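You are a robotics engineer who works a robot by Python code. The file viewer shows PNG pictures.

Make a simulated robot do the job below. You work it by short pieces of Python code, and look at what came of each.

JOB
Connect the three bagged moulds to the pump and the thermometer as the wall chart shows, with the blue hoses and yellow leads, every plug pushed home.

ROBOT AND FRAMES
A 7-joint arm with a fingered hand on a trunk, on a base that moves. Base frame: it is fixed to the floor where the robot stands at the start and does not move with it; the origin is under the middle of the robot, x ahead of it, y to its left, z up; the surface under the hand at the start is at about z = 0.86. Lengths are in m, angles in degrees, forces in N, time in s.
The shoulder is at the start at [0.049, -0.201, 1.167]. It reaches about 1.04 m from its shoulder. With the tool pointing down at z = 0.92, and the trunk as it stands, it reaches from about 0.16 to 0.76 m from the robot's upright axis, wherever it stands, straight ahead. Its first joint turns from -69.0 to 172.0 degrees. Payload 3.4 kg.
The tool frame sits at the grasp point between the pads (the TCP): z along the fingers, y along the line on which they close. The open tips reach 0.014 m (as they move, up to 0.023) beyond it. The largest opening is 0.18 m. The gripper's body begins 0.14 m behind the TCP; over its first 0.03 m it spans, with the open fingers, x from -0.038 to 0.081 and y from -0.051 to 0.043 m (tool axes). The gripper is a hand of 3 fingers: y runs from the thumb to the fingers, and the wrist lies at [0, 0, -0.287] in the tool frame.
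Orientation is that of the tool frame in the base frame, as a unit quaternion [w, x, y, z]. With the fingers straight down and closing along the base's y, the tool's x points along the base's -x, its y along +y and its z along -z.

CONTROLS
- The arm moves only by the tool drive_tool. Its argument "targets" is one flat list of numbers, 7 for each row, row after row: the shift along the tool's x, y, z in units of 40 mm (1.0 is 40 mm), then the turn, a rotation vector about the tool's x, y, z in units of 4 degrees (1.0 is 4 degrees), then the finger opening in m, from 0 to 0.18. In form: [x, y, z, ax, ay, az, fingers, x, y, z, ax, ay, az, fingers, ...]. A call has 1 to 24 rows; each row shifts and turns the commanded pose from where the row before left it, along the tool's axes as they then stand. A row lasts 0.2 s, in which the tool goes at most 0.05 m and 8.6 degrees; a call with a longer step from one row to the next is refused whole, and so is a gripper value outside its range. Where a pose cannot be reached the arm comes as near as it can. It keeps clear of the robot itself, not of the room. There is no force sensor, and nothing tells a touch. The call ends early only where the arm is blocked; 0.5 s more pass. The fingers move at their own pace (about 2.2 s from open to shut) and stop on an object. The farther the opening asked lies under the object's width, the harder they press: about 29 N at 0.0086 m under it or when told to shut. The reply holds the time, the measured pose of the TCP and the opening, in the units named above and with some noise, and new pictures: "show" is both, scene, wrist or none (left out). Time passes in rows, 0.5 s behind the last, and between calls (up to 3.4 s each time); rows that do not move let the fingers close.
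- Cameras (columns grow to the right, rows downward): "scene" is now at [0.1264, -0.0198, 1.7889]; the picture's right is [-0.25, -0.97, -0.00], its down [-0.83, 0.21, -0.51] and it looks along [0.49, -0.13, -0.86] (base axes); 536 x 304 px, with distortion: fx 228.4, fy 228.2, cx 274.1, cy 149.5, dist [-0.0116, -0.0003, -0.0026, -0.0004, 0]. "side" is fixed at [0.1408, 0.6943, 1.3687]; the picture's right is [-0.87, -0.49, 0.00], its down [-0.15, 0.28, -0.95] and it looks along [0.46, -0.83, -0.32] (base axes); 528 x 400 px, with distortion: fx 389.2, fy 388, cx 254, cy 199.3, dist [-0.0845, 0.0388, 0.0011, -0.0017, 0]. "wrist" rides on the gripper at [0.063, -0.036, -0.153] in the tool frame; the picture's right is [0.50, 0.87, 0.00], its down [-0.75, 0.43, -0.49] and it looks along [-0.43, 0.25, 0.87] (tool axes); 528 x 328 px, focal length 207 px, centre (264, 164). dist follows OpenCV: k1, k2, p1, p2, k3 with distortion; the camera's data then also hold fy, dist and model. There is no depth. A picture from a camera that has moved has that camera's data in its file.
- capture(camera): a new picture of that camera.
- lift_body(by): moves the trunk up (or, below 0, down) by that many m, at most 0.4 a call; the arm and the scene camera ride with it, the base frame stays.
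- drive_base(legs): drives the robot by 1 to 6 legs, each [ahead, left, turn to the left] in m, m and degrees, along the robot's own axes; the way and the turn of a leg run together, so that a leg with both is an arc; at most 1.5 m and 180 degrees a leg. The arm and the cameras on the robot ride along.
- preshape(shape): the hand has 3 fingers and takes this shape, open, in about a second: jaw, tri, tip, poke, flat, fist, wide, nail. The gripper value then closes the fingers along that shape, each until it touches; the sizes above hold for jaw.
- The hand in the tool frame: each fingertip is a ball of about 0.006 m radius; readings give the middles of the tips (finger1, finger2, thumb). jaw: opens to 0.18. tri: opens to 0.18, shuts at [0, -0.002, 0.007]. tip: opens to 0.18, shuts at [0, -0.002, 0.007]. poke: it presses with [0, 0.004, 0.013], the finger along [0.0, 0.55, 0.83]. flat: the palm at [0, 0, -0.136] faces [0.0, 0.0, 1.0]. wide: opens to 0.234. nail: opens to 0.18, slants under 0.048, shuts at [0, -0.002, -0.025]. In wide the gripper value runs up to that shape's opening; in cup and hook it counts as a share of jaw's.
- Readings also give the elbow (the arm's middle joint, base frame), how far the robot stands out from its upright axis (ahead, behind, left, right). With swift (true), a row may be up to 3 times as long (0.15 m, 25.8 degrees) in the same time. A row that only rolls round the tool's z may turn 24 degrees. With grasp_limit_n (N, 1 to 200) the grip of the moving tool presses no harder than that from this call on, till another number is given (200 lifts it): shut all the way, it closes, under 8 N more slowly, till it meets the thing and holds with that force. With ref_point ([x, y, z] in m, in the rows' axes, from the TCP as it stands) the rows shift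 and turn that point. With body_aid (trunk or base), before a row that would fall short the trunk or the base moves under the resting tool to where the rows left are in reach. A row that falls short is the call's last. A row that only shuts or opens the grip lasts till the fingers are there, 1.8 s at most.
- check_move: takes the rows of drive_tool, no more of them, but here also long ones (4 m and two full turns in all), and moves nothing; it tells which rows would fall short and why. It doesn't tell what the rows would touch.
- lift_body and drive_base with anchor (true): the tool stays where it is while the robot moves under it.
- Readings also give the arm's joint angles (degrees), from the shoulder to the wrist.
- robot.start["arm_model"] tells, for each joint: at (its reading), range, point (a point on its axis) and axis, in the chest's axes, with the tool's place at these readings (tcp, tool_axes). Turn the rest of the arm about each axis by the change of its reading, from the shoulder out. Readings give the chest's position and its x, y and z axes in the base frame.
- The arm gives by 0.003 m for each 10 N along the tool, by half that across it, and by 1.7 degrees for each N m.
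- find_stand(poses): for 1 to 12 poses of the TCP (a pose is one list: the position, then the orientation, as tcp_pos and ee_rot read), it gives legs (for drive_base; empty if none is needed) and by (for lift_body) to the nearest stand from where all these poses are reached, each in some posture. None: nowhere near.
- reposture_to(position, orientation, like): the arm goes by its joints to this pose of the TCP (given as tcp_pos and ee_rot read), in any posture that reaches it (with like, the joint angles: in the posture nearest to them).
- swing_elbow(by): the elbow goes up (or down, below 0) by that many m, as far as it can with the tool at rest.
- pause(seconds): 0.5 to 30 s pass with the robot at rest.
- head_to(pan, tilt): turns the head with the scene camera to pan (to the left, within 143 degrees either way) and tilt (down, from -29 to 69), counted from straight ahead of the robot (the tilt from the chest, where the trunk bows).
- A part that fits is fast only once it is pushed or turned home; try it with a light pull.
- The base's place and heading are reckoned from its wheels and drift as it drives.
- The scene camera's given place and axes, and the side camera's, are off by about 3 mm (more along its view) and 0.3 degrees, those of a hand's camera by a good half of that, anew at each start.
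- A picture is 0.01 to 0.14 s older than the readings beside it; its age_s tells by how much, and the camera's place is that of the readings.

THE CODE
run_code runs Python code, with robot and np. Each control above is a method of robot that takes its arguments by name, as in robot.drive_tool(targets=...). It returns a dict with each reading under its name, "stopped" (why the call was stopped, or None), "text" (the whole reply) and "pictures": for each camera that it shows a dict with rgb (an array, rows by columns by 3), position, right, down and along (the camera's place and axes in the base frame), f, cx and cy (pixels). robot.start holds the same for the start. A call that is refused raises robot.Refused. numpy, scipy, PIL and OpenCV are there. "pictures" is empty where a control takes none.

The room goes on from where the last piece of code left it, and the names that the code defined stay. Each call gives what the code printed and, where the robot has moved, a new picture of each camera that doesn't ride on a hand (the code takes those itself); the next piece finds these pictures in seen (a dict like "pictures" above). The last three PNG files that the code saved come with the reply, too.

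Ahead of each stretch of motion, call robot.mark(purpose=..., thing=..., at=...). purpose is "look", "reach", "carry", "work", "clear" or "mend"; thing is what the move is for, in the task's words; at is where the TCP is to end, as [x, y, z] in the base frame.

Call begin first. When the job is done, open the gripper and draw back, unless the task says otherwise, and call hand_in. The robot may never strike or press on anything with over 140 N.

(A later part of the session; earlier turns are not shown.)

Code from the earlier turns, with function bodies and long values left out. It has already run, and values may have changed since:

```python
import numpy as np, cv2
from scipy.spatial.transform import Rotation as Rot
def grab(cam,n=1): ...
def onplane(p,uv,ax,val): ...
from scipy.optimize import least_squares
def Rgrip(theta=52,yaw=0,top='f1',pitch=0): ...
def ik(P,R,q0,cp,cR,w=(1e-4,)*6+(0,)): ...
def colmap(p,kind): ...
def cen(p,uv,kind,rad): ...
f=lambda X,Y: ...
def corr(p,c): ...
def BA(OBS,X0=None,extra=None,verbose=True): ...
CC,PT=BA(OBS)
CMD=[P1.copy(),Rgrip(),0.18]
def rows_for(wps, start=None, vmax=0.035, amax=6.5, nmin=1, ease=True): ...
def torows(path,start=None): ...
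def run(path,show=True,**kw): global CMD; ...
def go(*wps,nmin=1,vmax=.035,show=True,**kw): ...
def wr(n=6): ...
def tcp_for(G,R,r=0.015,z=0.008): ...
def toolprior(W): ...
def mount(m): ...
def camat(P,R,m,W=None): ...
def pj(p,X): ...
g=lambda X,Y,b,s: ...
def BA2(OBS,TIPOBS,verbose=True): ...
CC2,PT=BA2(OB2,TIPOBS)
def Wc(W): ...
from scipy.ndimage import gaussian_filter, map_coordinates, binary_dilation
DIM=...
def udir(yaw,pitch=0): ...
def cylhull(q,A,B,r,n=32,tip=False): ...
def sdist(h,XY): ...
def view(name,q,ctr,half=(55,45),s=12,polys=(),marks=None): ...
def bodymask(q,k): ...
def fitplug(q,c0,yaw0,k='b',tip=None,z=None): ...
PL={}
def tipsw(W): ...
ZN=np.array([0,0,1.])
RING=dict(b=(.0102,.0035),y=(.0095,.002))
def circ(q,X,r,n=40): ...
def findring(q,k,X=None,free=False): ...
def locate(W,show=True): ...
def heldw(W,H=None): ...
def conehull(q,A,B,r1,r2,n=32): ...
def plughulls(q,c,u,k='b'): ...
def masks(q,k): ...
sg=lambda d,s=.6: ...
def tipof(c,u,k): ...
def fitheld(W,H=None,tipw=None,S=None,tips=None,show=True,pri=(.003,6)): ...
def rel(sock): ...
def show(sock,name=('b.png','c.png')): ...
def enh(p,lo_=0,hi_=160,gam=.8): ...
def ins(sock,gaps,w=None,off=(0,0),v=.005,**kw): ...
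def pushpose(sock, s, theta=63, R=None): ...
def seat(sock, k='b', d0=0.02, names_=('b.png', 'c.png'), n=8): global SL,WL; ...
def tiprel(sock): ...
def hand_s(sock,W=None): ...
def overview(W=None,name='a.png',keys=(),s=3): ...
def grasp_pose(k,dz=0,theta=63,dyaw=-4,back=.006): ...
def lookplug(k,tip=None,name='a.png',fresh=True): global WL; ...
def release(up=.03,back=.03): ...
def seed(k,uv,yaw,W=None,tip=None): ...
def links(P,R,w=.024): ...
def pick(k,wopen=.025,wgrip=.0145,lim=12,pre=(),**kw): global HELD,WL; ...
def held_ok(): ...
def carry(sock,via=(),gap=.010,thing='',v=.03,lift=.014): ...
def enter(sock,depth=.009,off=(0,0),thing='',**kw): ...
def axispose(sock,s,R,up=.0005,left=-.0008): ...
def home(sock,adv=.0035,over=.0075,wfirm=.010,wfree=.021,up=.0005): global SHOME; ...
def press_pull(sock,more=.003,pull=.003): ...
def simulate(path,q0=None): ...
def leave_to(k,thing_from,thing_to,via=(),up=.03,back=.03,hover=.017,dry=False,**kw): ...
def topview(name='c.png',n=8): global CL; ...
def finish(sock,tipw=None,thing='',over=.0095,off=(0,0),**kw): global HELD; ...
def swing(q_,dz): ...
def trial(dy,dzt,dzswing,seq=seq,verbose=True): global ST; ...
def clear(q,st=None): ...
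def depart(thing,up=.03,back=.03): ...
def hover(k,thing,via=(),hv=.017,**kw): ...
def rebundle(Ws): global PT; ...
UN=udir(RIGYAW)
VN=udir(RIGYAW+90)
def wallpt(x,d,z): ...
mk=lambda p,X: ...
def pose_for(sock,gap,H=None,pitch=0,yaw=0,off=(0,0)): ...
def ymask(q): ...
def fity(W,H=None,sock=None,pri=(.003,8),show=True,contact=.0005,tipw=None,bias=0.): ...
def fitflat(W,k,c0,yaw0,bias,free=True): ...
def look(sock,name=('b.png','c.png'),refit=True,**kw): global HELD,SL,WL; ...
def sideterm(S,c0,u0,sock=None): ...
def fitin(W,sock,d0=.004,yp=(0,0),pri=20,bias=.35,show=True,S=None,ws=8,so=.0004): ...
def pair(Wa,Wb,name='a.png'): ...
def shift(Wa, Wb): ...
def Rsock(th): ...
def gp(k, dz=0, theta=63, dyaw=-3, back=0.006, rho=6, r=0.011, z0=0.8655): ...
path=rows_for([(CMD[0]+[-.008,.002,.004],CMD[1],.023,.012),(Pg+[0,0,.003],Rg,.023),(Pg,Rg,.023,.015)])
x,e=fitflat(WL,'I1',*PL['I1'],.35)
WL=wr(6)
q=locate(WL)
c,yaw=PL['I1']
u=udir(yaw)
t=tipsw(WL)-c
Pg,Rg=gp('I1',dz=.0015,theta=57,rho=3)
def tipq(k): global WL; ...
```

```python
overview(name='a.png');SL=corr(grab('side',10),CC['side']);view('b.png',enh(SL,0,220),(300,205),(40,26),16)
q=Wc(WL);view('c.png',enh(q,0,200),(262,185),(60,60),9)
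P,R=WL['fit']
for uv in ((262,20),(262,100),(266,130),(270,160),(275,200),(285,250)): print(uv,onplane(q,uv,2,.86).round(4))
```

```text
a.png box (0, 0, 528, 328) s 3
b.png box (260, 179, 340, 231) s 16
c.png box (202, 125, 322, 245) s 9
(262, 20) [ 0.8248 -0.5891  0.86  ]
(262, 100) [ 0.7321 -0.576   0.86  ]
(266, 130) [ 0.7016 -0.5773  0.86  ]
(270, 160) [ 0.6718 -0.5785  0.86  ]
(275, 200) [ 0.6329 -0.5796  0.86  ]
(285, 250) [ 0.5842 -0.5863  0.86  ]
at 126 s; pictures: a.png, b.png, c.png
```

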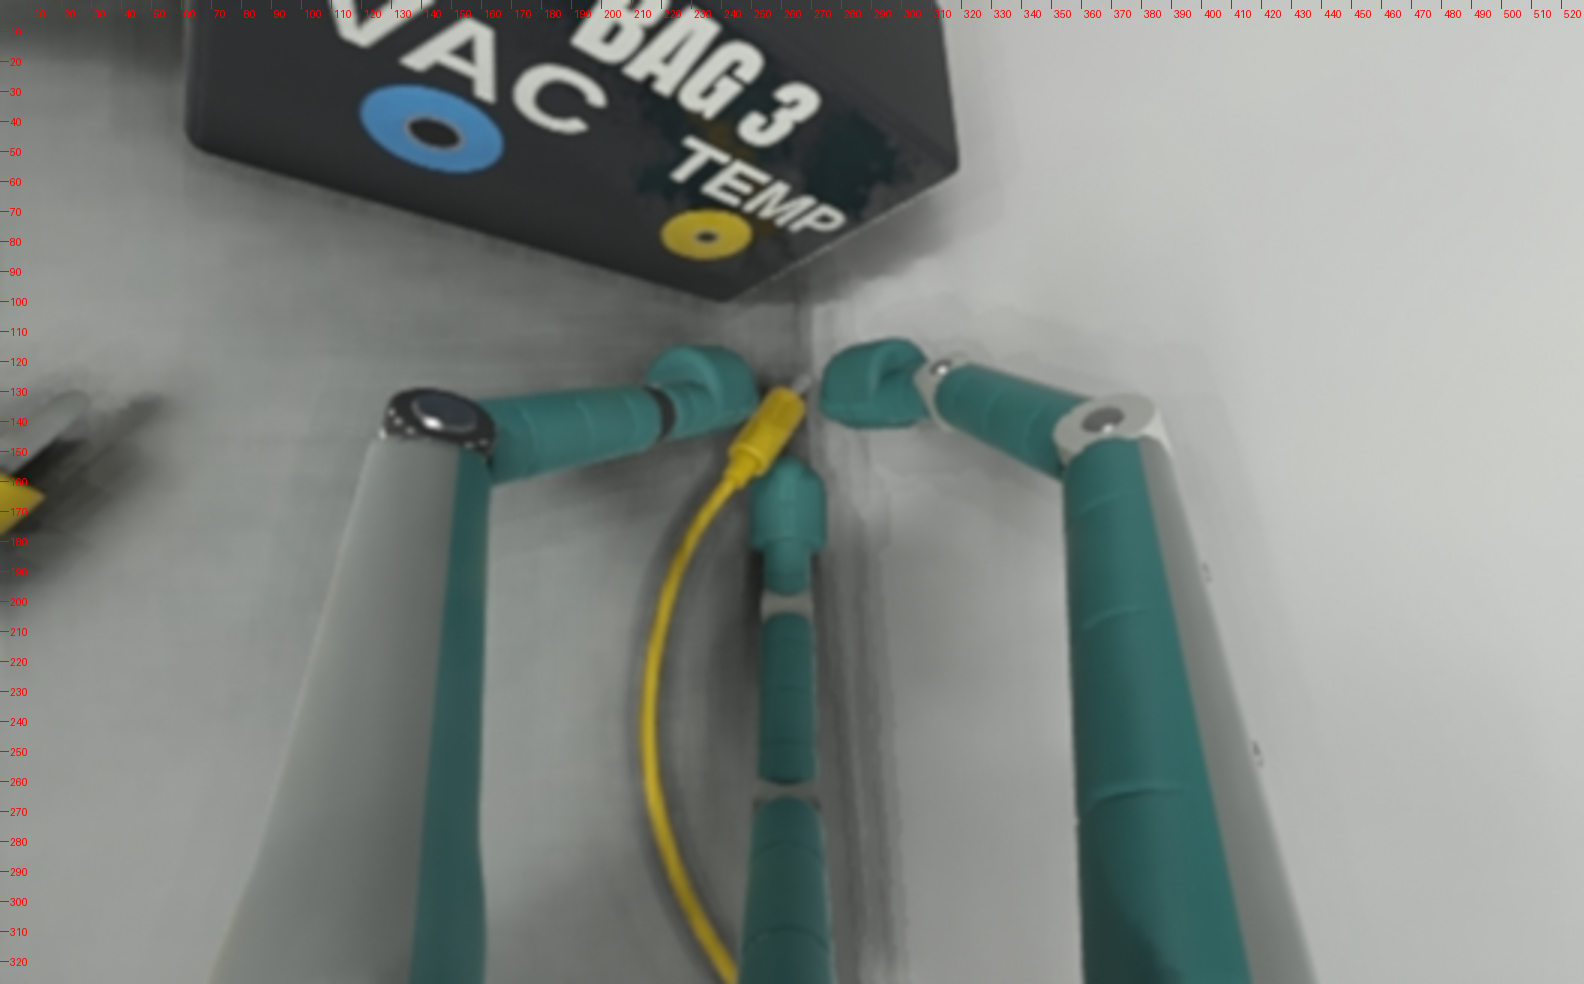

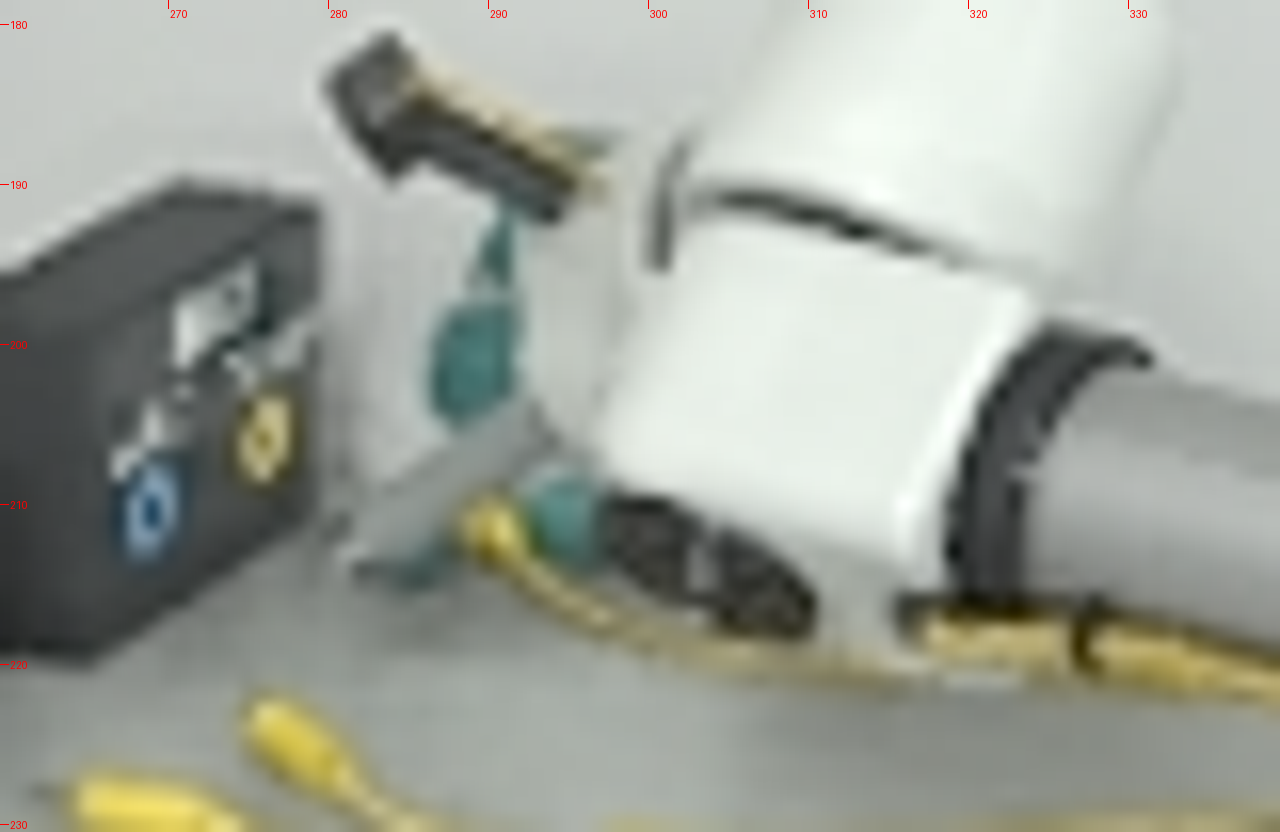

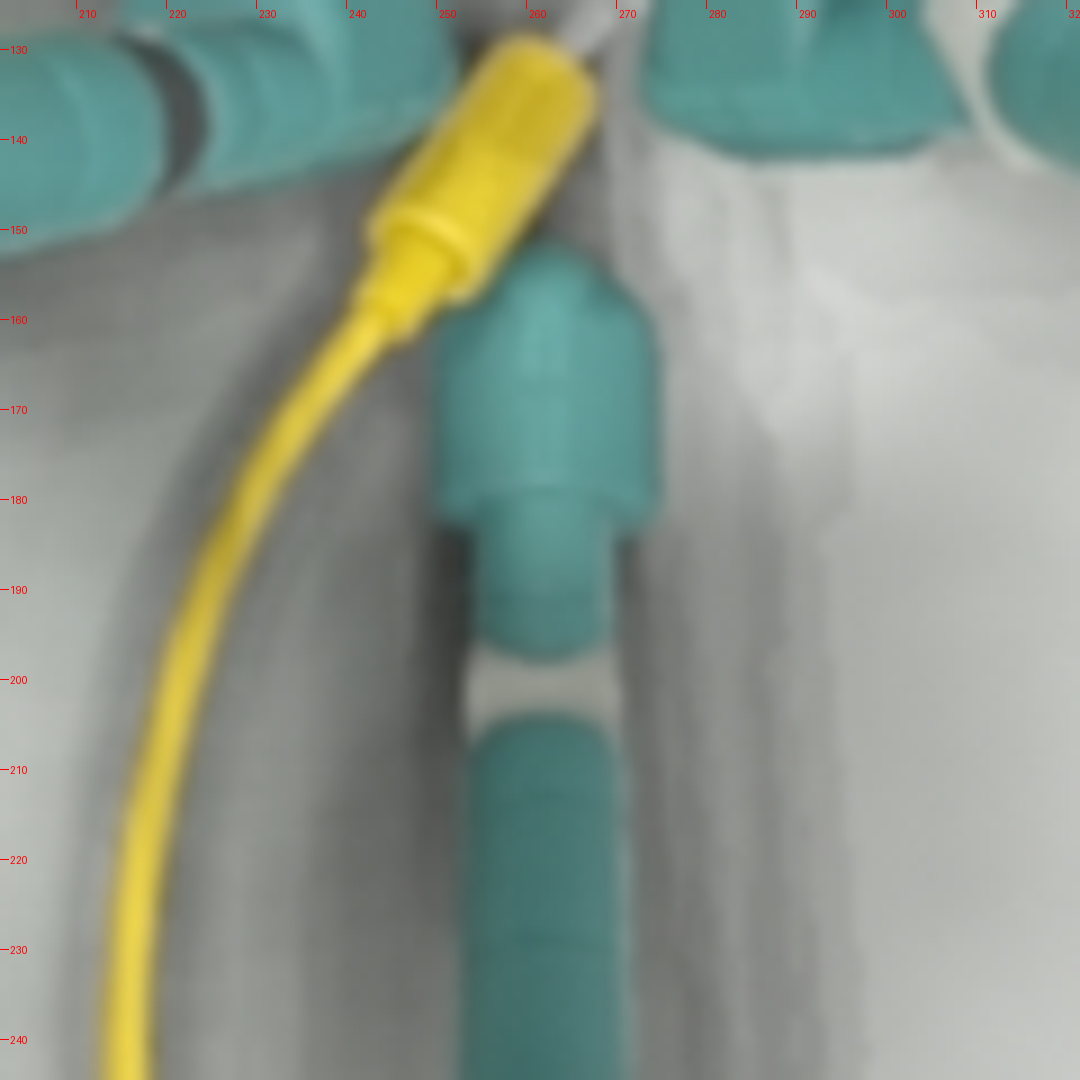

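```python
print(robot.check_move(targets=[0,0,0,0,0,0,.02])['text'][:400])
Wp=WL;r=run([(CMD[0]+[0.0005,0,.003],CMD[1],.020)]*2);tipq('I1');pair(Wp,WL,'b.png')
```

```text
every row is in reach
fingertips at the last pose, as now bent (base frame): [[0.689, -0.561, 0.885], [0.67, -0.559, 0.865], [0.692, -0.541, 0.864]]
t 126.5 stop None tcp [0.6812, -0.5504, 0.8806] err mm [ 2.  -0.1  3.4] deg [-0.2 -0.   0.3] w 0.0189 
   q [19.3, 7.2, 8.7, 71.1, -38.4, -48.3, 116.4] elb [0.1786, -0.2538, 1.0189] tips [[0.0135, 0.0082, 0.006], [-0.0155, 0.007, 0.0087], [0.0001, -0.0177, 0.0082]]
rings {'b3v': (-0.1, 0.0, 1.0), 'b3t': (0.1, -0.0, 1.0)}
fit-cmd mm [2.  1.  3.5] deg [-0.14 -0.03  0.27]
along [ 6.1 -6.2 -4.6] left [ -0.7 -12.4  16.7] z [890.7 867.  869.7]
a.png box (225, 100, 305, 170) s 12
at 126 s; pictures: scene, side, a.png, b.png
```

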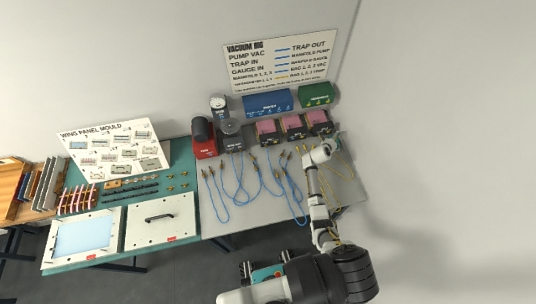

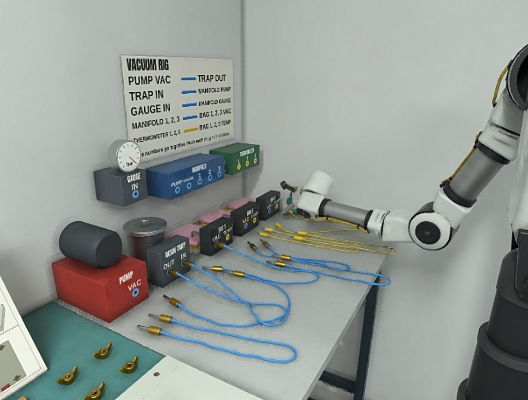

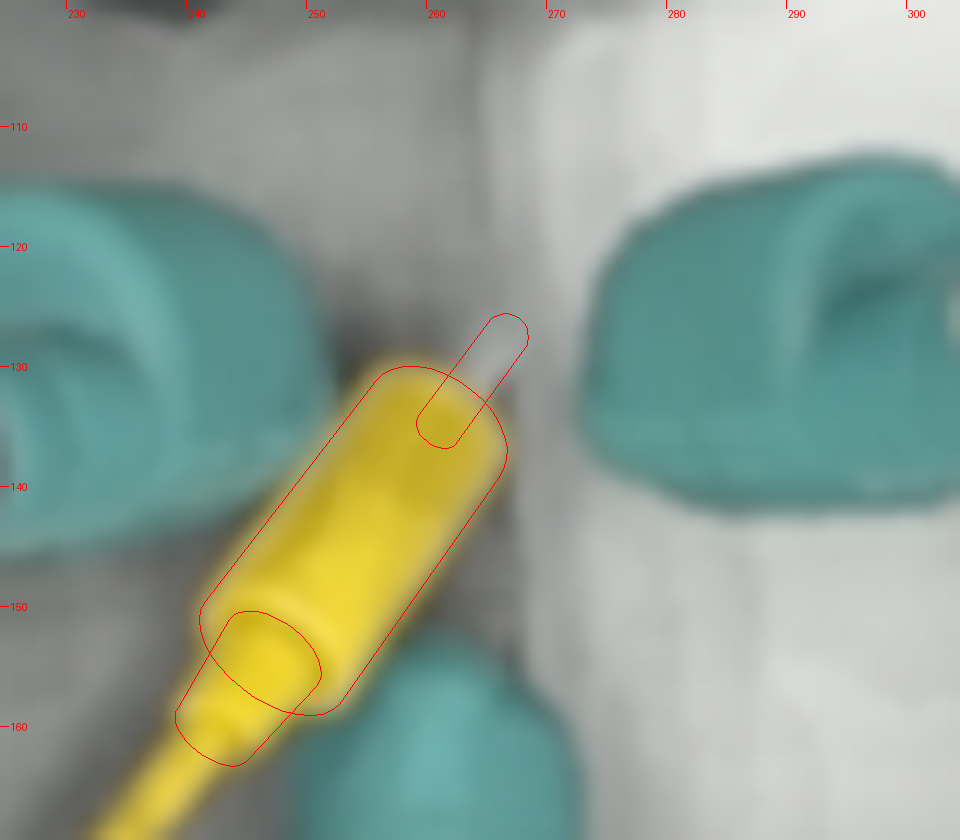

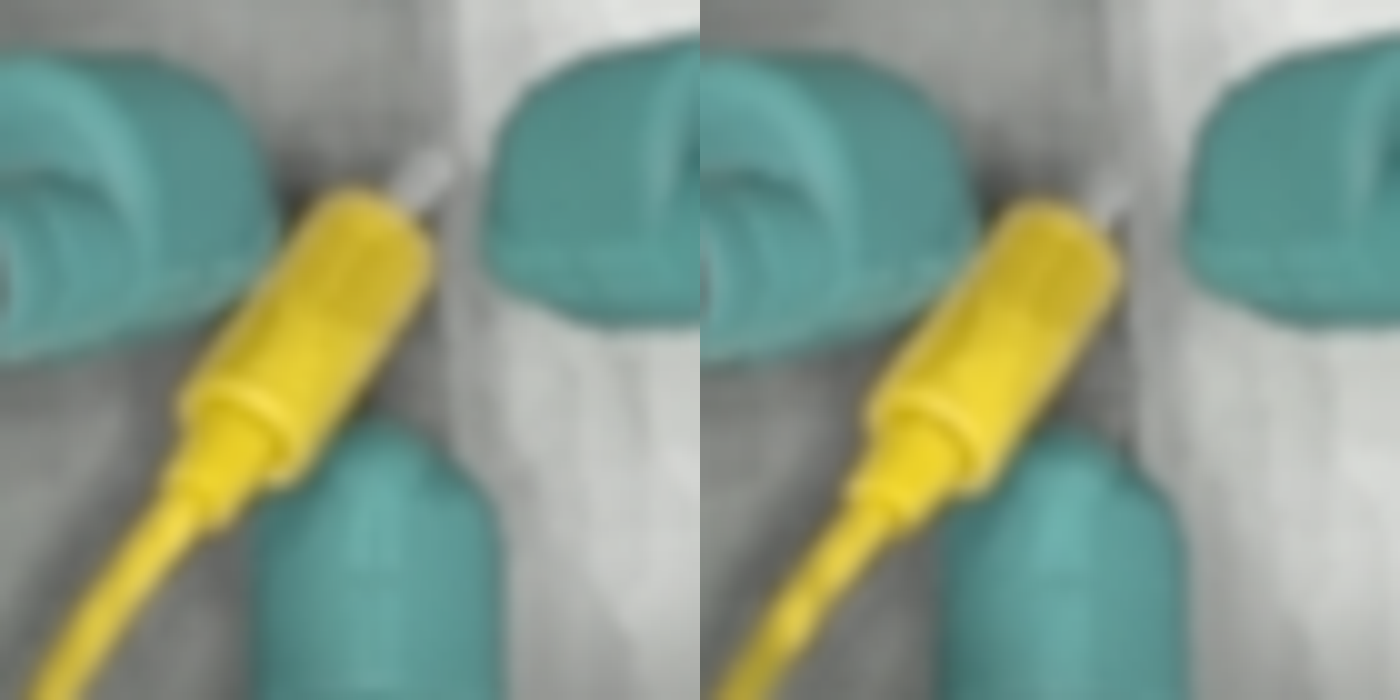

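```python
def gf(k,dz=0,theta=60,dyaw=0,back=.0170,r=.0105,z0=.8665):
    c,yaw=PL[k];u=udir(yaw);R=Rgrip(theta,yaw+dyaw);G=c-back*u
    mid=(np.array([0,-r,.007])+np.array([-.866*r,.5*r,.007]))/2
    return np.array([G[0],G[1],z0+dz])-R@mid-[.0012,.0010,.0004],R
Pg,Rg=gf('I1');print(Pg,CMD[0])
r=run(rows_for([(CMD[0]+[-.002,.002,.005],CMD[1],.020,.004),(Pg+[0,0,.005],Rg,.020,.005),(Pg+[0,0,.001],Rg,.016,.004)]),grasp_limit_n=8)
lookplug('I1',name='b.png');tipq('I1')
```

```text
[ 0.6704 -0.5415  0.8741] [ 0.6792 -0.5503  0.8772]
t 128.9 stop None tcp [0.6709, -0.5401, 0.8766] err mm [0.5 1.4 1.5] deg [ 0.1 -0.1 -0.1] w 0.0153 
   q [15.7, 7.7, 6.8, 72.8, -41.8, -46.0, 118.1] elb [0.1514, -0.2565, 1.012] tips [[0.0117, 0.0068, 0.0069], [-0.0124, 0.0077, 0.0066], [0.0003, -0.0141, 0.0068]]
I1 (array([ 0.6857, -0.5549,  0.866 ]), np.float64(-41.09857092466845)) moved mm [0.  0.4 0. ]
b.png box (213, 86, 323, 170) s 11
rings {'b3v': (-0.1, -0.0, 1.0), 'b3t': (0.2, 0.1, 1.01)}
fit-cmd mm [0.9 1.6 1.7] deg [ 0.18 -0.12 -0.06]
along [ -8.  -19.6 -17.1] left [  0.5 -11.2  13.9] z [885.1 867.5 867.6]
a.png box (225, 100, 305, 170) s 12
at 129 s; pictures: scene, side, b.png, a.png
```

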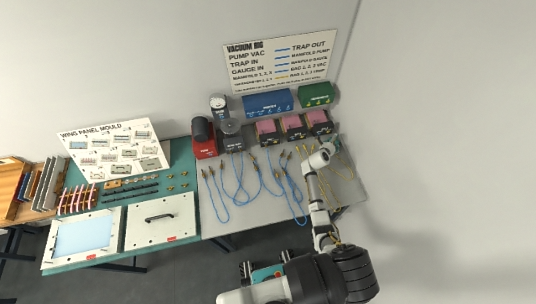

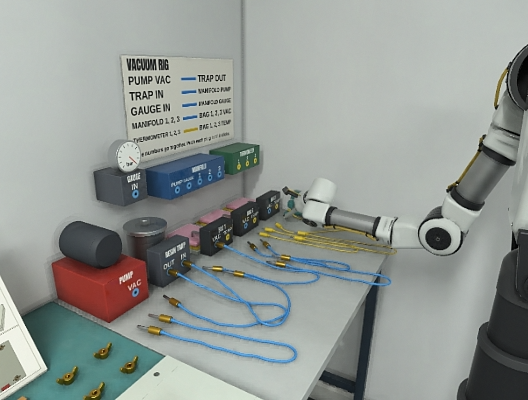

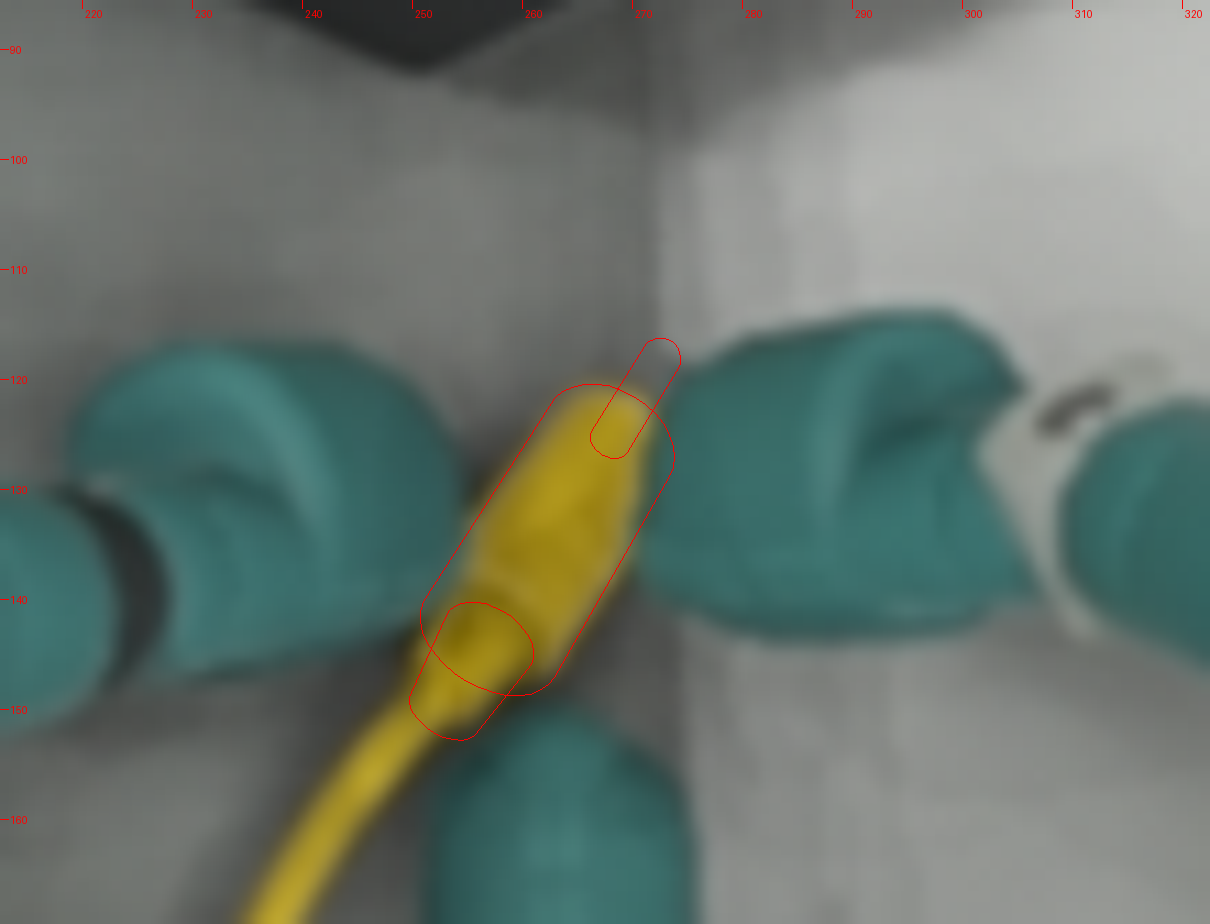

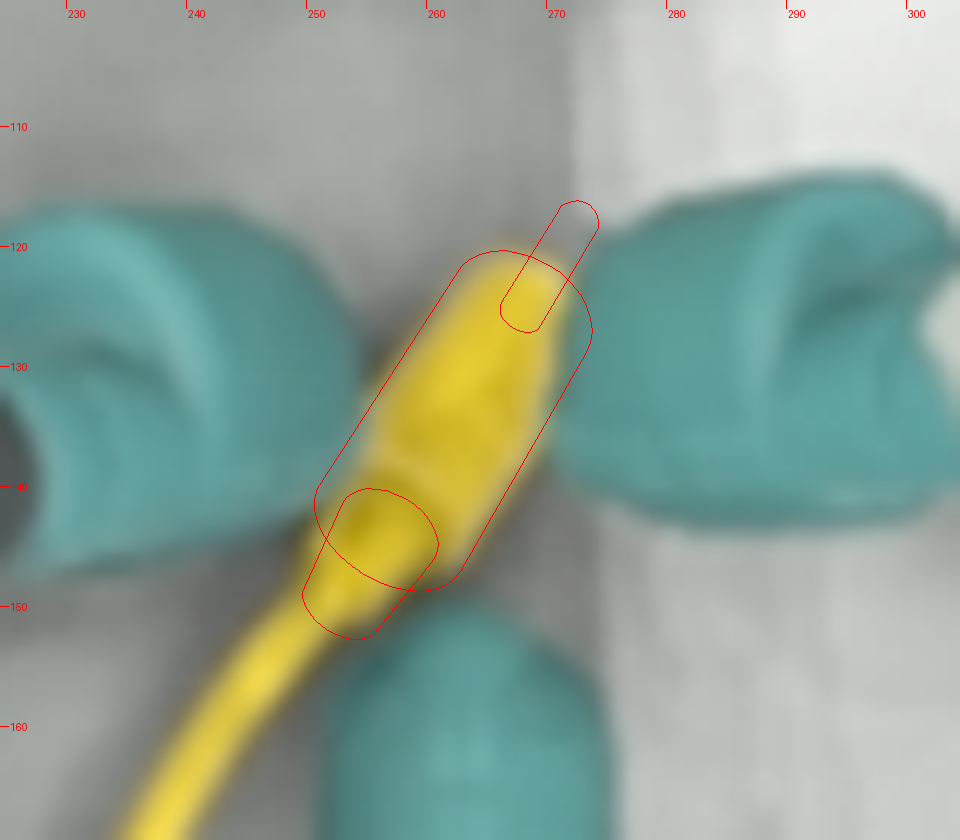

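```python
PL['I1']=(np.array([.6857,-.5551,.866]),-45.5)
u=udir(-45.5);P1=CMD[0]+u*.0005-np.cross(ZN,u)*.0005-ZN*.0012
run([(P1,Rg,.006),(P1,Rg,.006),(P1,Rg,.006)]);tipq('I1')
P,R=WL['fit'];HELD=dict(c=R.T@(PL['I1'][0]-P),u=R.T@u,k='y');Wt=WL;print(HELD)
```

```text
t 130.2 stop None tcp [0.6693, -0.5411, 0.8733] err mm [-1.1  1.1 -0.6] deg [ 0.3 -0.1 -0.1] w 0.0058 
   q [15.6, 7.7, 6.9, 72.6, -41.9, -45.8, 118.3] elb [0.1514, -0.2565, 1.012] tips [[0.0042, 0.0027, 0.0049], [-0.0064, 0.006, 0.0074], [-0.0002, -0.0067, 0.0076]]
rings {'b3t': (0.0, -0.1, 0.99)}
fit-cmd mm [0.8 0.9 0.1] deg [ 0.17 -0.09 -0.08]
along [-13.3 -15.  -15.1] left [-1.1 -9.2  4.9] z [875.9 868.2 867.2]
a.png box (225, 100, 305, 170) s 12
{'c': array([0.0031, 0.0006, 0.0214]), 'u': array([0.4414, 0.2371, 0.8654]), 'k': 'y'}
at 130 s; pictures: scene, side, a.png
```

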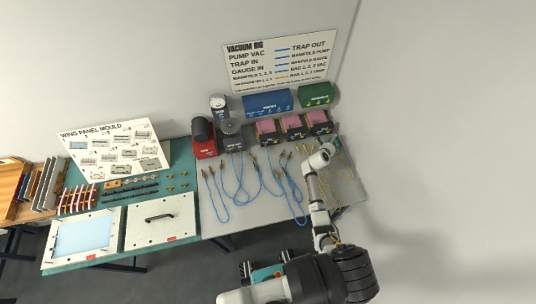

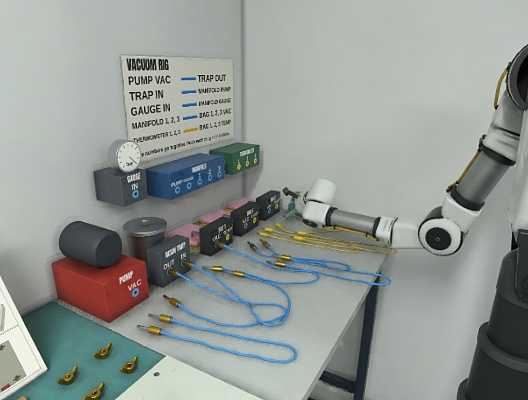

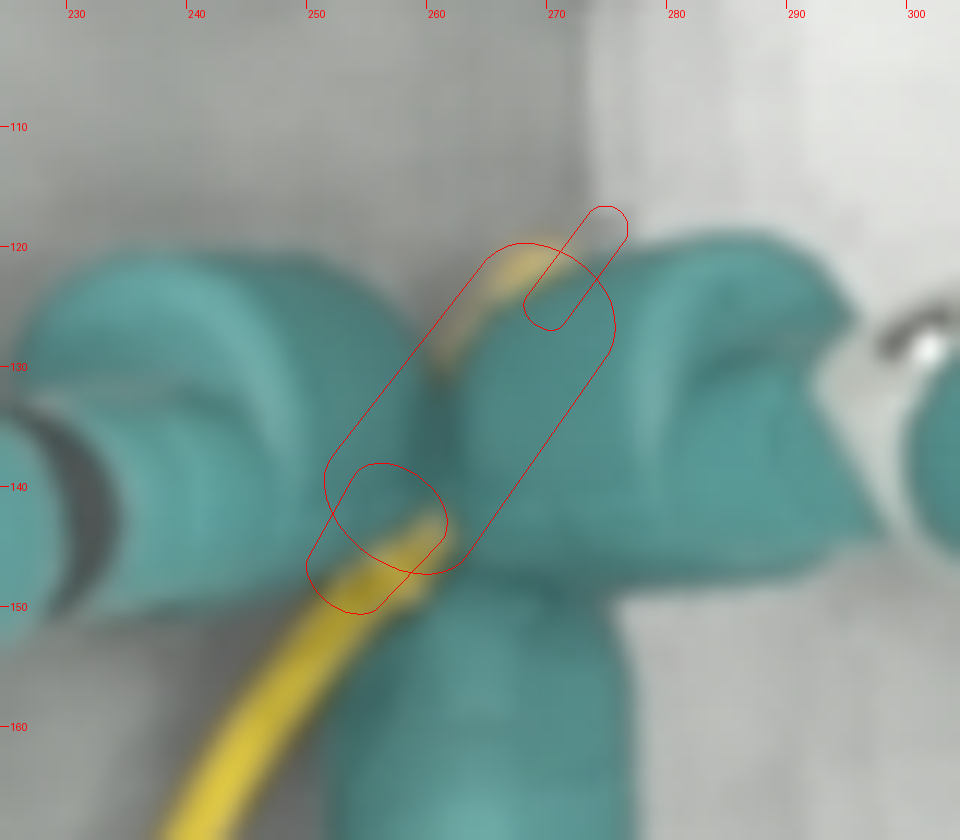

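```python
robot.mark(purpose='carry',thing='yellow lead, plug for BAG 3 TEMP',at=pose_for('b3t',.01)[0].tolist())
go((CMD[0]+[0,0,.006],CMD[1],CMD[2],.004),(CMD[0]+[-.006,.010,.022],CMD[1],CMD[2],.008))
WL=wr(8);q=locate(WL);SL=corr(grab('side',10),CC['side']);cw,uw=heldw(WL)
view('a.png',enh(q,0,200),(265,135),(40,35),14,polys=plughulls(q,cw,uw,'y'));view('b.png',enh(SL,0,220),pj(SL,cw)[0],(28,18),20,polys=plughulls(SL,cw,uw,'y'))
```

```text
t 131.7 stop None tcp [0.6646, -0.5321, 0.8958] err mm [ 0.2  0.1 -0.1] deg [ 0.3 -0.1 -0.1] w 0.0047 
   q [14.7, 6.7, 6.8, 78.1, -40.3, -49.4, 114.7] elb [0.1485, -0.2501, 1.0056] tips [[0.0082, 0.0038, 0.006], [-0.0086, 0.0059, 0.0077], [-0.0005, -0.0098, 0.0077]]
rings {'b3v': (-0.1, -0.0, 1.0), 'b3t': (0.1, 0.1, 1.01)}
fit-cmd mm [0.3 1.2 0.5] deg [ 0.16 -0.06 -0.05]
a.png box (225, 100, 305, 170) s 14
b.png box (262, 188, 318, 224) s 20
at 132 s; pictures: scene, side, a.png, b.png
```

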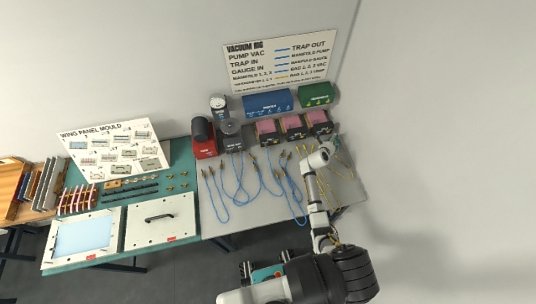

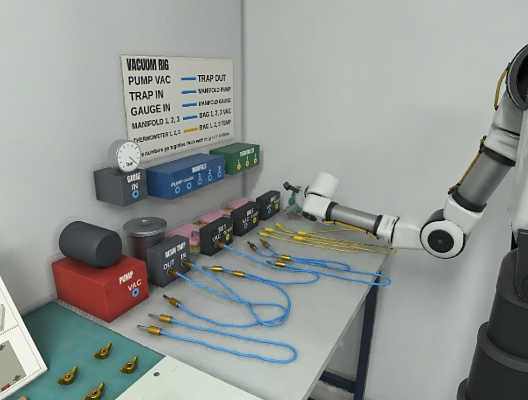

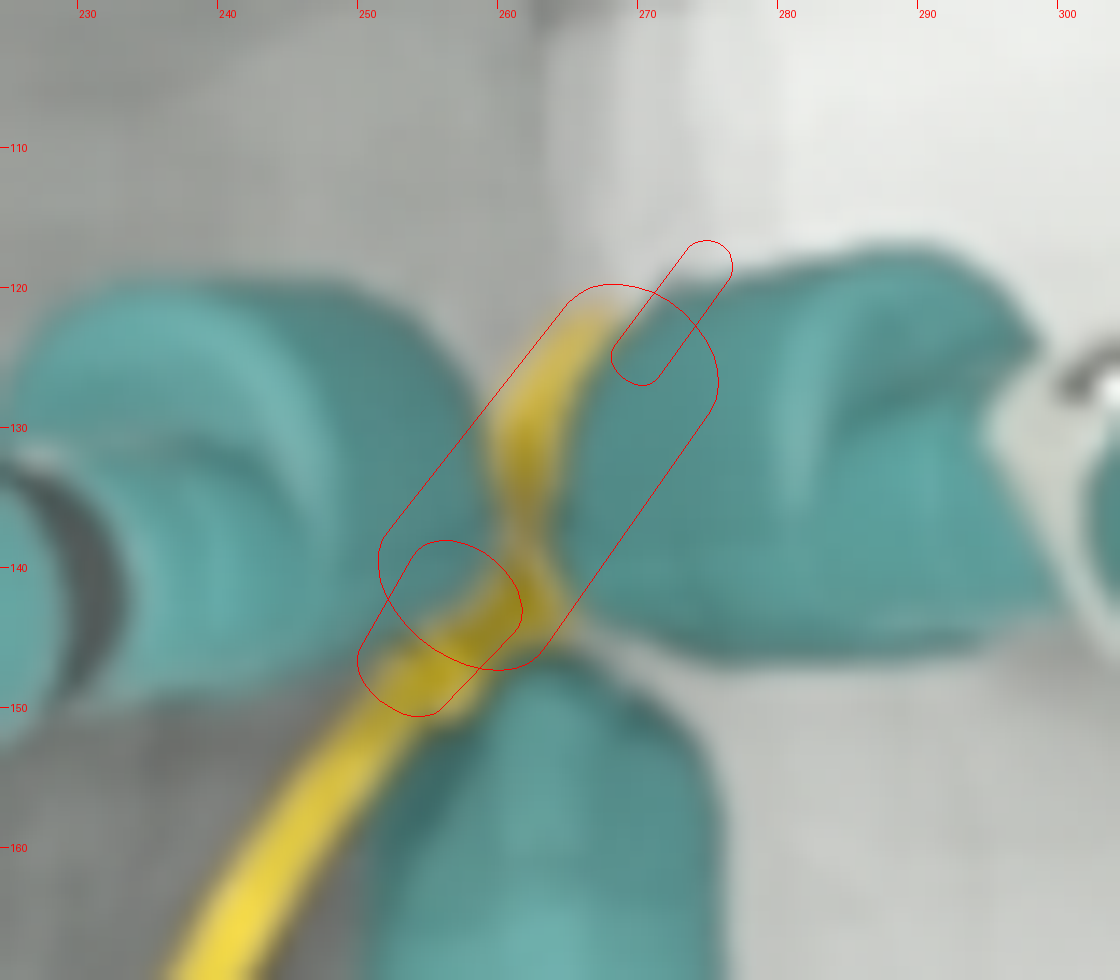

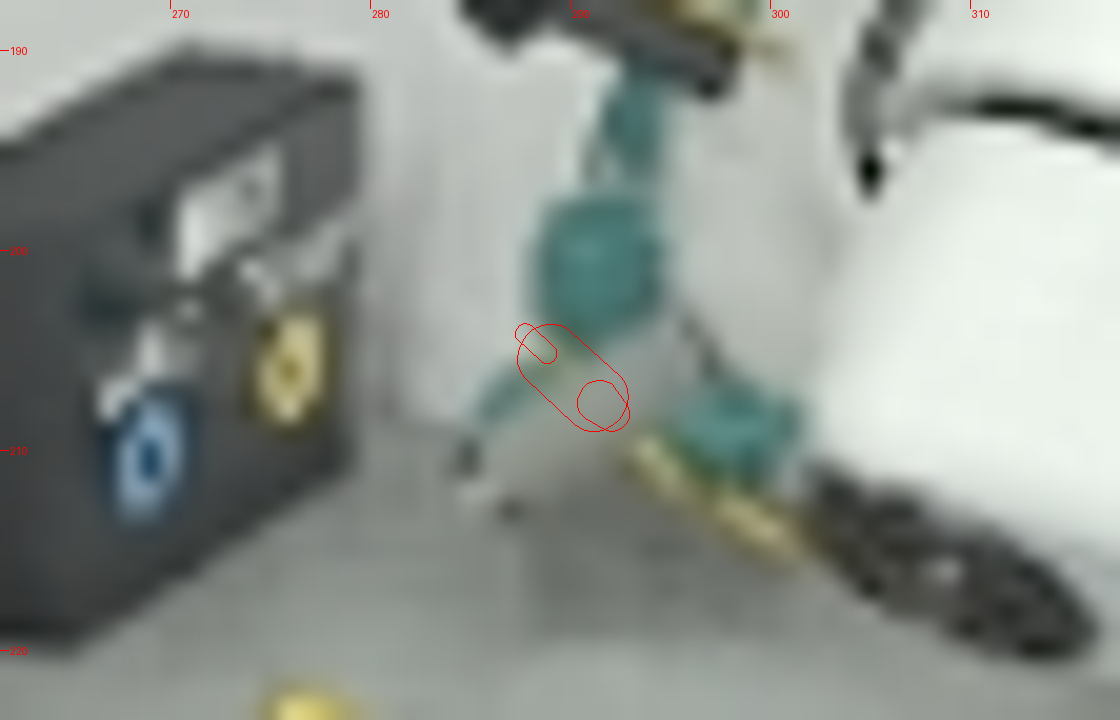

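```python
HELD['c']=HELD['c']+HELD['u']*.002;HP=dict(HELD)
Pp,Rp=pose_for('b3t',.011);Pp=Pp-VN*.001
path=rows_for([((CMD[0]+Pp)/2+[-.010,.002,.004],Rot.from_matrix([CMD[1],Rp]).mean().as_matrix(),CMD[2]),(Pp-UN*.008+ZN*.002,Rp,CMD[2]),(Pp,Rp,CMD[2],.008)])
cs=[clear(x) for x in simulate(path)];print(cs[-1],min(c['ymin'] for c in cs))
if min(c['ymin'] for c in cs)>-.556:
    run(path);look('b3t',refit=False);view('a.png',enh(SL,0,220),pj(SL,PT['b3t'])[0]+[8,0],(20,13),28)
```

```text
{'low': 0.083, 'ymin': -0.533, 'elbow': array([ 0.05, -0.44,  1.06]), 'q': array([  0.,  39., -10.,  89.,   4., -28.,  83.])} -0.533
t 135.1 stop None tcp [0.6632, -0.5172, 0.9] err mm [-0.7 -0.6  0.8] deg [ 0.2 -0.1  0.3] w 0.0056 
   q [0.3, 39.2, -10.0, 89.8, 3.5, -28.1, 83.5] elb [0.0536, -0.4403, 1.0682] tips [[0.0082, 0.0038, 0.006], [-0.0071, 0.0064, 0.0068], [-0.0005, -0.0098, 0.0077]]
rings {'t3': (-0.0, 0.1, 0.99), 'b3v': (-0.0, -0.2, 1.01), 'b3t': (0.2, 0.0, 1.02)}
fit-cmd mm [ 0.6 -0.3  1.5] deg [ 0.13 -0.04  0.14]
tip-socket mm: along -10.4 left -1.1 up 1.5 | yaw 0.1 pitch 0.0
b.png box (228, 98, 308, 168) s 14
c.png box (258, 187, 314, 223) s 20
a.png box (264, 192, 304, 218) s 28
at 135 s; pictures: scene, side, b.png, c.png, a.png
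```

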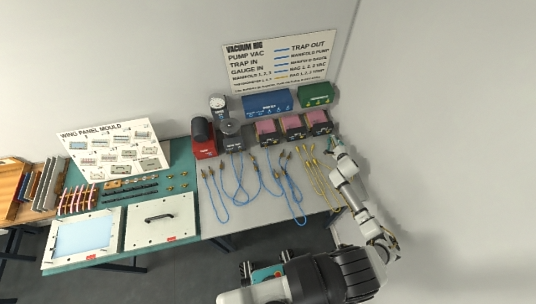

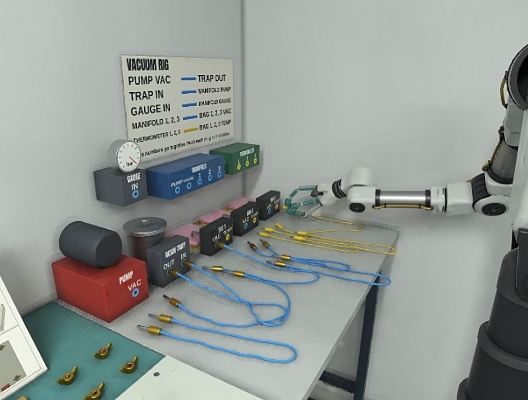

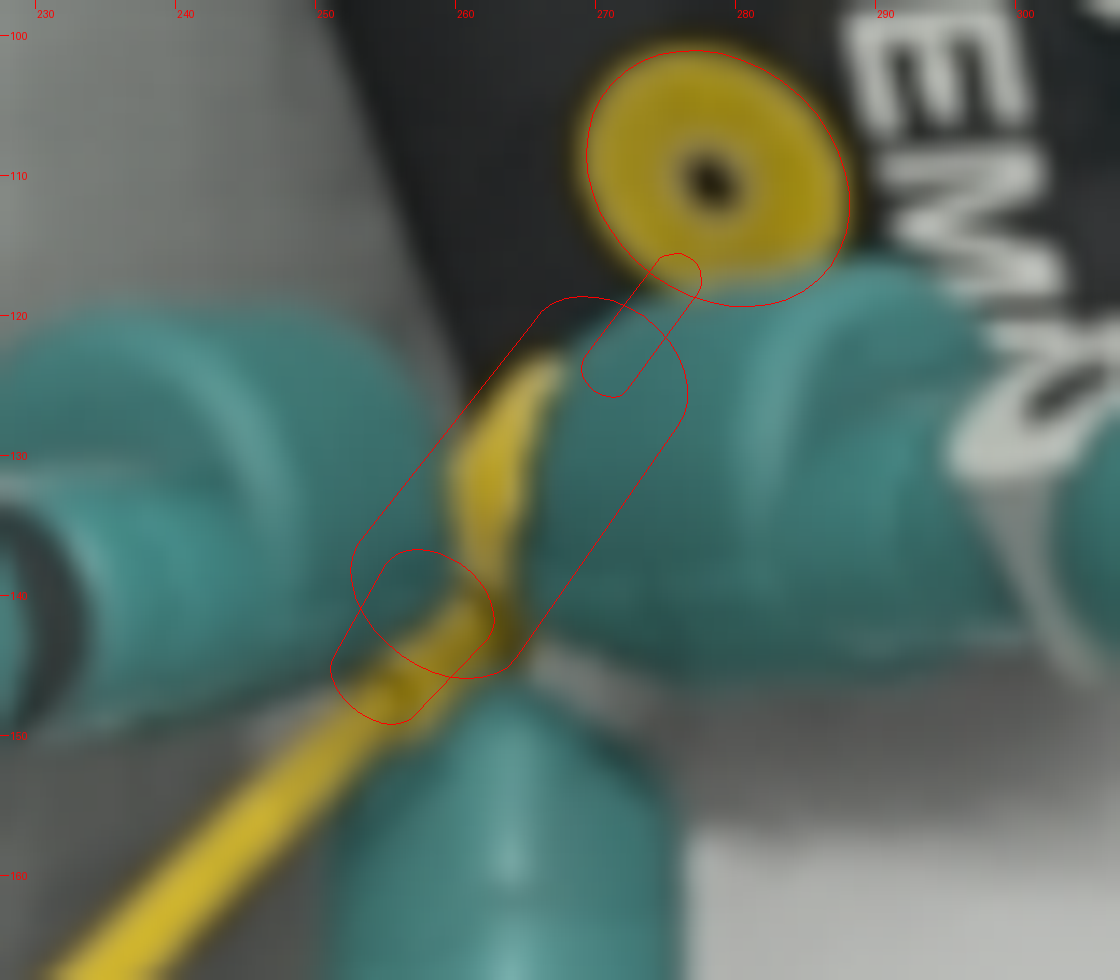

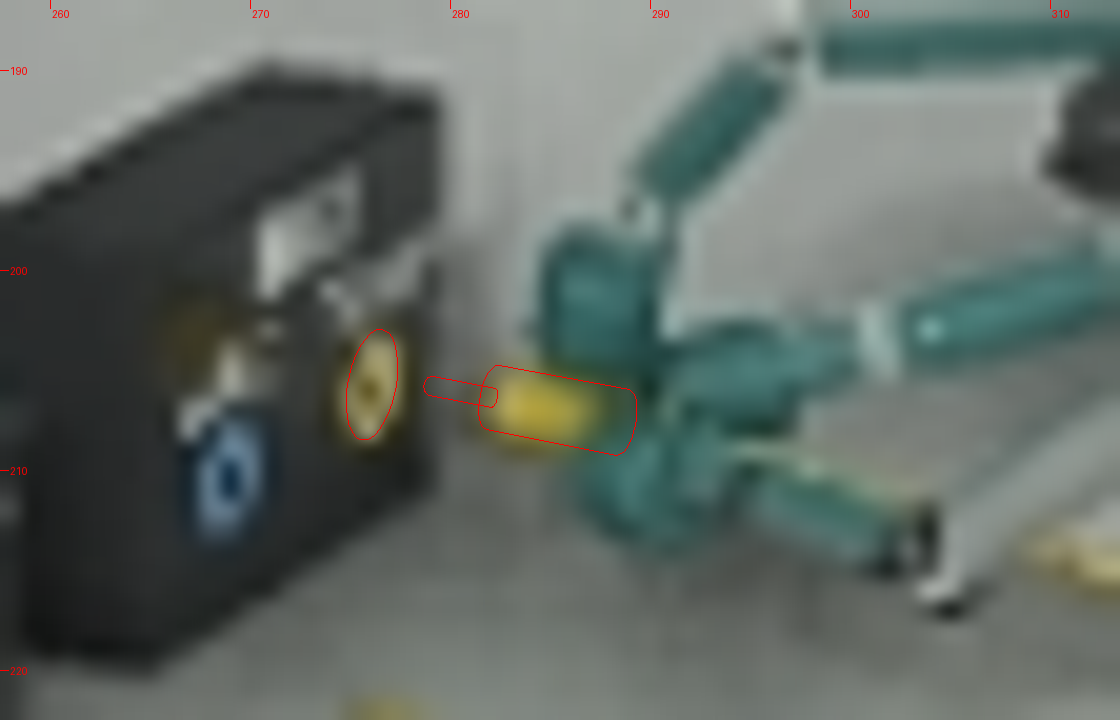

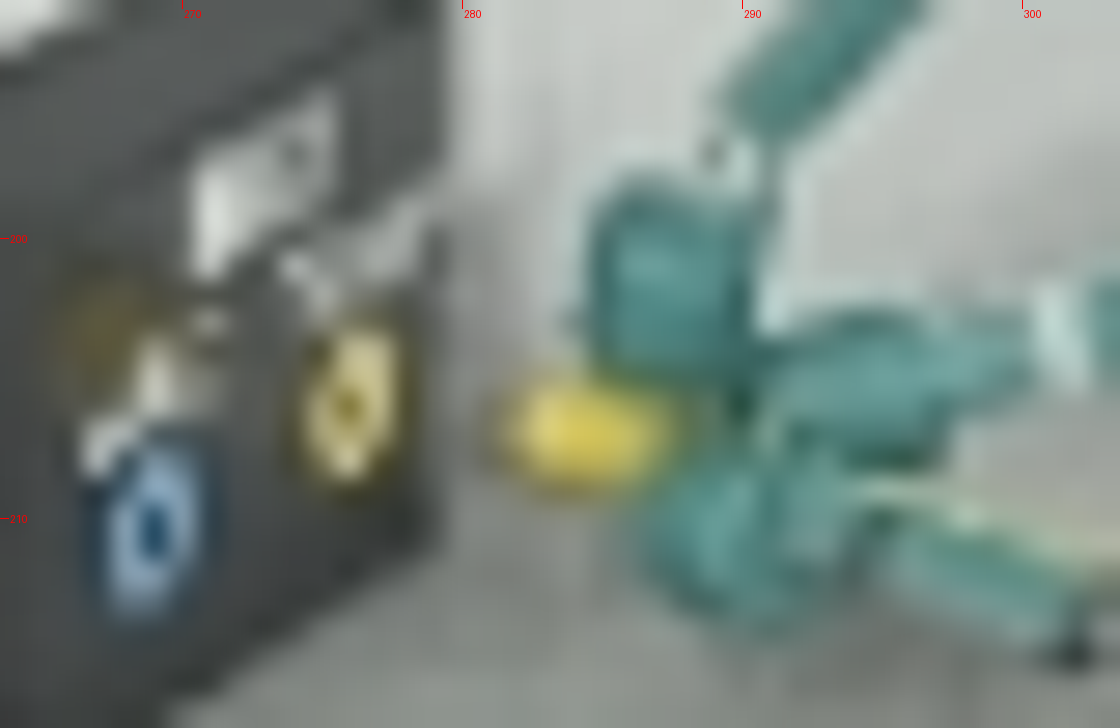

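```python
def tealmask(q,it=1):
    I=q['f32'];R,G,B=I[...,0],I[...,1],I[...,2];mx=I.max(2)+20
    t=((G-R)/mx>.10)&((B-G)/mx<.05)&((B-R)/mx>.06)
    t=cv2.morphologyEx(t.astype(np.uint8),cv2.MORPH_OPEN,np.ones((2,2),np.uint8))>0
    return binary_dilation(t,iterations=it) if it else t
def sideterm(S,c0,u0,sock=None,front=None):
    I=S['f32'];Yv=np.maximum((I[...,0]+I[...,1])/2-I[...,2],-5);D=DIM['y'];uv=pj(S,c0)[0].astype(int);Y,X=np.mgrid[uv[1]-12:uv[1]+13,uv[0]-14:uv[0]+15];XY=np.c_[X.ravel(),Y.ravel()].astype(float)
    hs=plughulls(S,c0,u0,'y');sel=np.minimum(sdist(hs[0],XY),sdist(hs[2],XY))<2.6
    e=pj(S,[c0-u0*(D['L']/2+D['BL']*.8 if front is None else -front),c0+u0*.02]);dn=(e[1]-e[0])/np.linalg.norm(e[1]-e[0]);sel&=((XY-e[0])@dn>0)
    if sock: sel&=sdist(circ(S,PT[sock],RING['y'][0]),XY)>1.5
    XY=XY[sel];y=Yv[Y,X].ravel()[sel];o=np.array([[a,b] for a in np.arange(-2,2.1,.5) for b in np.arange(-2,2.1,.5)]);wt=np.exp(-(o**2).sum(1)/2/.9**2);wt/=wt.sum();XYo=(XY[:,None]+o).reshape(-1,2)
    def term(c,u):
        hs=plughulls(S,c,u,'y');a=sg(np.minimum(sdist(hs[0],XYo),sdist(hs[2],XYo)),.15).reshape(len(XY),-1)@wt
        A=np.c_[a,np.ones_like(a)];k=np.linalg.lstsq(A,y,rcond=None)[0];return (A@k-y)/y.max()
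    return term
def fitfork(W,S,H=None,sock=None,ws=8,ww=3,pri=8,show=True,bias=.35):
    H=H or HELD;D=DIM['y'];q=Wc(W);c0,u0=heldw(W,H);occ=tealmask(q,2);m=ymask(q)
    v0=np.cross(ZN,u0);v0/=np.linalg.norm(v0);w0=np.cross(u0,v0);b0=c0-u0*.018;P,R=W['fit']
    def pose(x):
        u=u0+v0*x[3]+w0*x[4];u=u/np.linalg.norm(u);return b0+x[0]*u0+x[1]*v0+x[2]*w0+u*.018,u
    Y,X=np.mgrid[90:190,220:310];XY0=np.c_[X.ravel(),Y.ravel()].astype(float);x=np.zeros(5);ok=~occ[Y,X].ravel()
    if sock: ok&=sdist(circ(q,PT[sock],RING['y'][0]),XY0)>1.5
    for it in range(3):
        c,u=pose(x);hs=plughulls(q,c,u,'y');sel=(np.minimum(sdist(hs[0],XY0),sdist(hs[2],XY0))<(4,2.5,2.5)[it])&ok
        e=pj(q,[c-u*(D['L']/2+D['BL']*.9),c]);dn=(e[1]-e[0])/np.linalg.norm(e[1]-e[0]);sel&=((XY0-e[0])@dn>0)
        XY=XY0[sel];mb=m[Y,X].ravel()[sel];st=sideterm(S,c,u,sock,front=.001) if S else None
        def f(x):
            c,u=pose(x);hs=plughulls(q,c,u,'y');a=sg(np.minimum(sdist(hs[0],XY),sdist(hs[2],XY))+bias,(1.,.7,.65)[it])
            return np.r_[(a*.97-mb)*ww,x[:3]/[.002,.0007,.0009],x[3:]/np.radians(pri),st(c,u)*ws if st else []]
        s=least_squares(f,x,x_scale=[.001]*3+[.02]*2);x=s.x
    c,u=pose(x);Hn=dict(c=R.T@(c-P),u=R.T@u,k='y');C=np.linalg.inv(s.jac.T@s.jac);l=.018+D['L']/2+D['PL'];A=np.array([[1,0,0,0,0],[0,1,0,l,0],[0,0,1,0,l]])
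    t=tipsw(W)-c
    if show: print('dx',(x[:3]*1e3).round(1),np.degrees(x[3:]).round(1),'tip sd',(np.sqrt(np.diag(A@C@A.T))*1e3).round(2),'tool c',(Hn['c']*1e3).round(1),Hn['u'].round(3),'tips along',(t@u*1e3).round(1),'dist',(np.linalg.norm(t-np.outer(t@u,u),axis=1)*1e3).round(1))
    return Hn
HELD=fitfork(WL,None,HP,'b3t');rel('b3t')
HELD=fitfork(WL,SL,HP,'b3t');show('b3t')
WL2=wr(8);locate(WL2,show=False);pair(WL,WL2);print(robot.capture(camera='wrist').get('clock'))
```

```text
dx [-4.3  0.  -1.2] [-5.  -3.2] tip sd [0.87 0.91 1.51] tool c [-0.3 -0.2 20.6] [0.347 0.264 0.9  ] tips along [ -9.1 -13.  -14.2] dist [14.8 10.5  7.5]
tip-socket mm: along -15.0 left -5.0 up -2.2 | yaw -4.9 pitch -3.2
dx [-1.  -0.2 -0. ] [-5.3 -4.6] tip sd [0.63 0.89 0.98] tool c [ 1.4  1.3 23.1] [0.33  0.252 0.91 ] tips along [-12.7 -16.3 -17.4] dist [13.5  9.9  7.7]
tip-socket mm: along -11.7 left -5.4 up -2.0 | yaw -5.1 pitch -4.5
b.png box (228, 98, 308, 168) s 14
c.png box (258, 187, 314, 223) s 20
None
at 135 s; pictures: b.png, c.png, a.png
```

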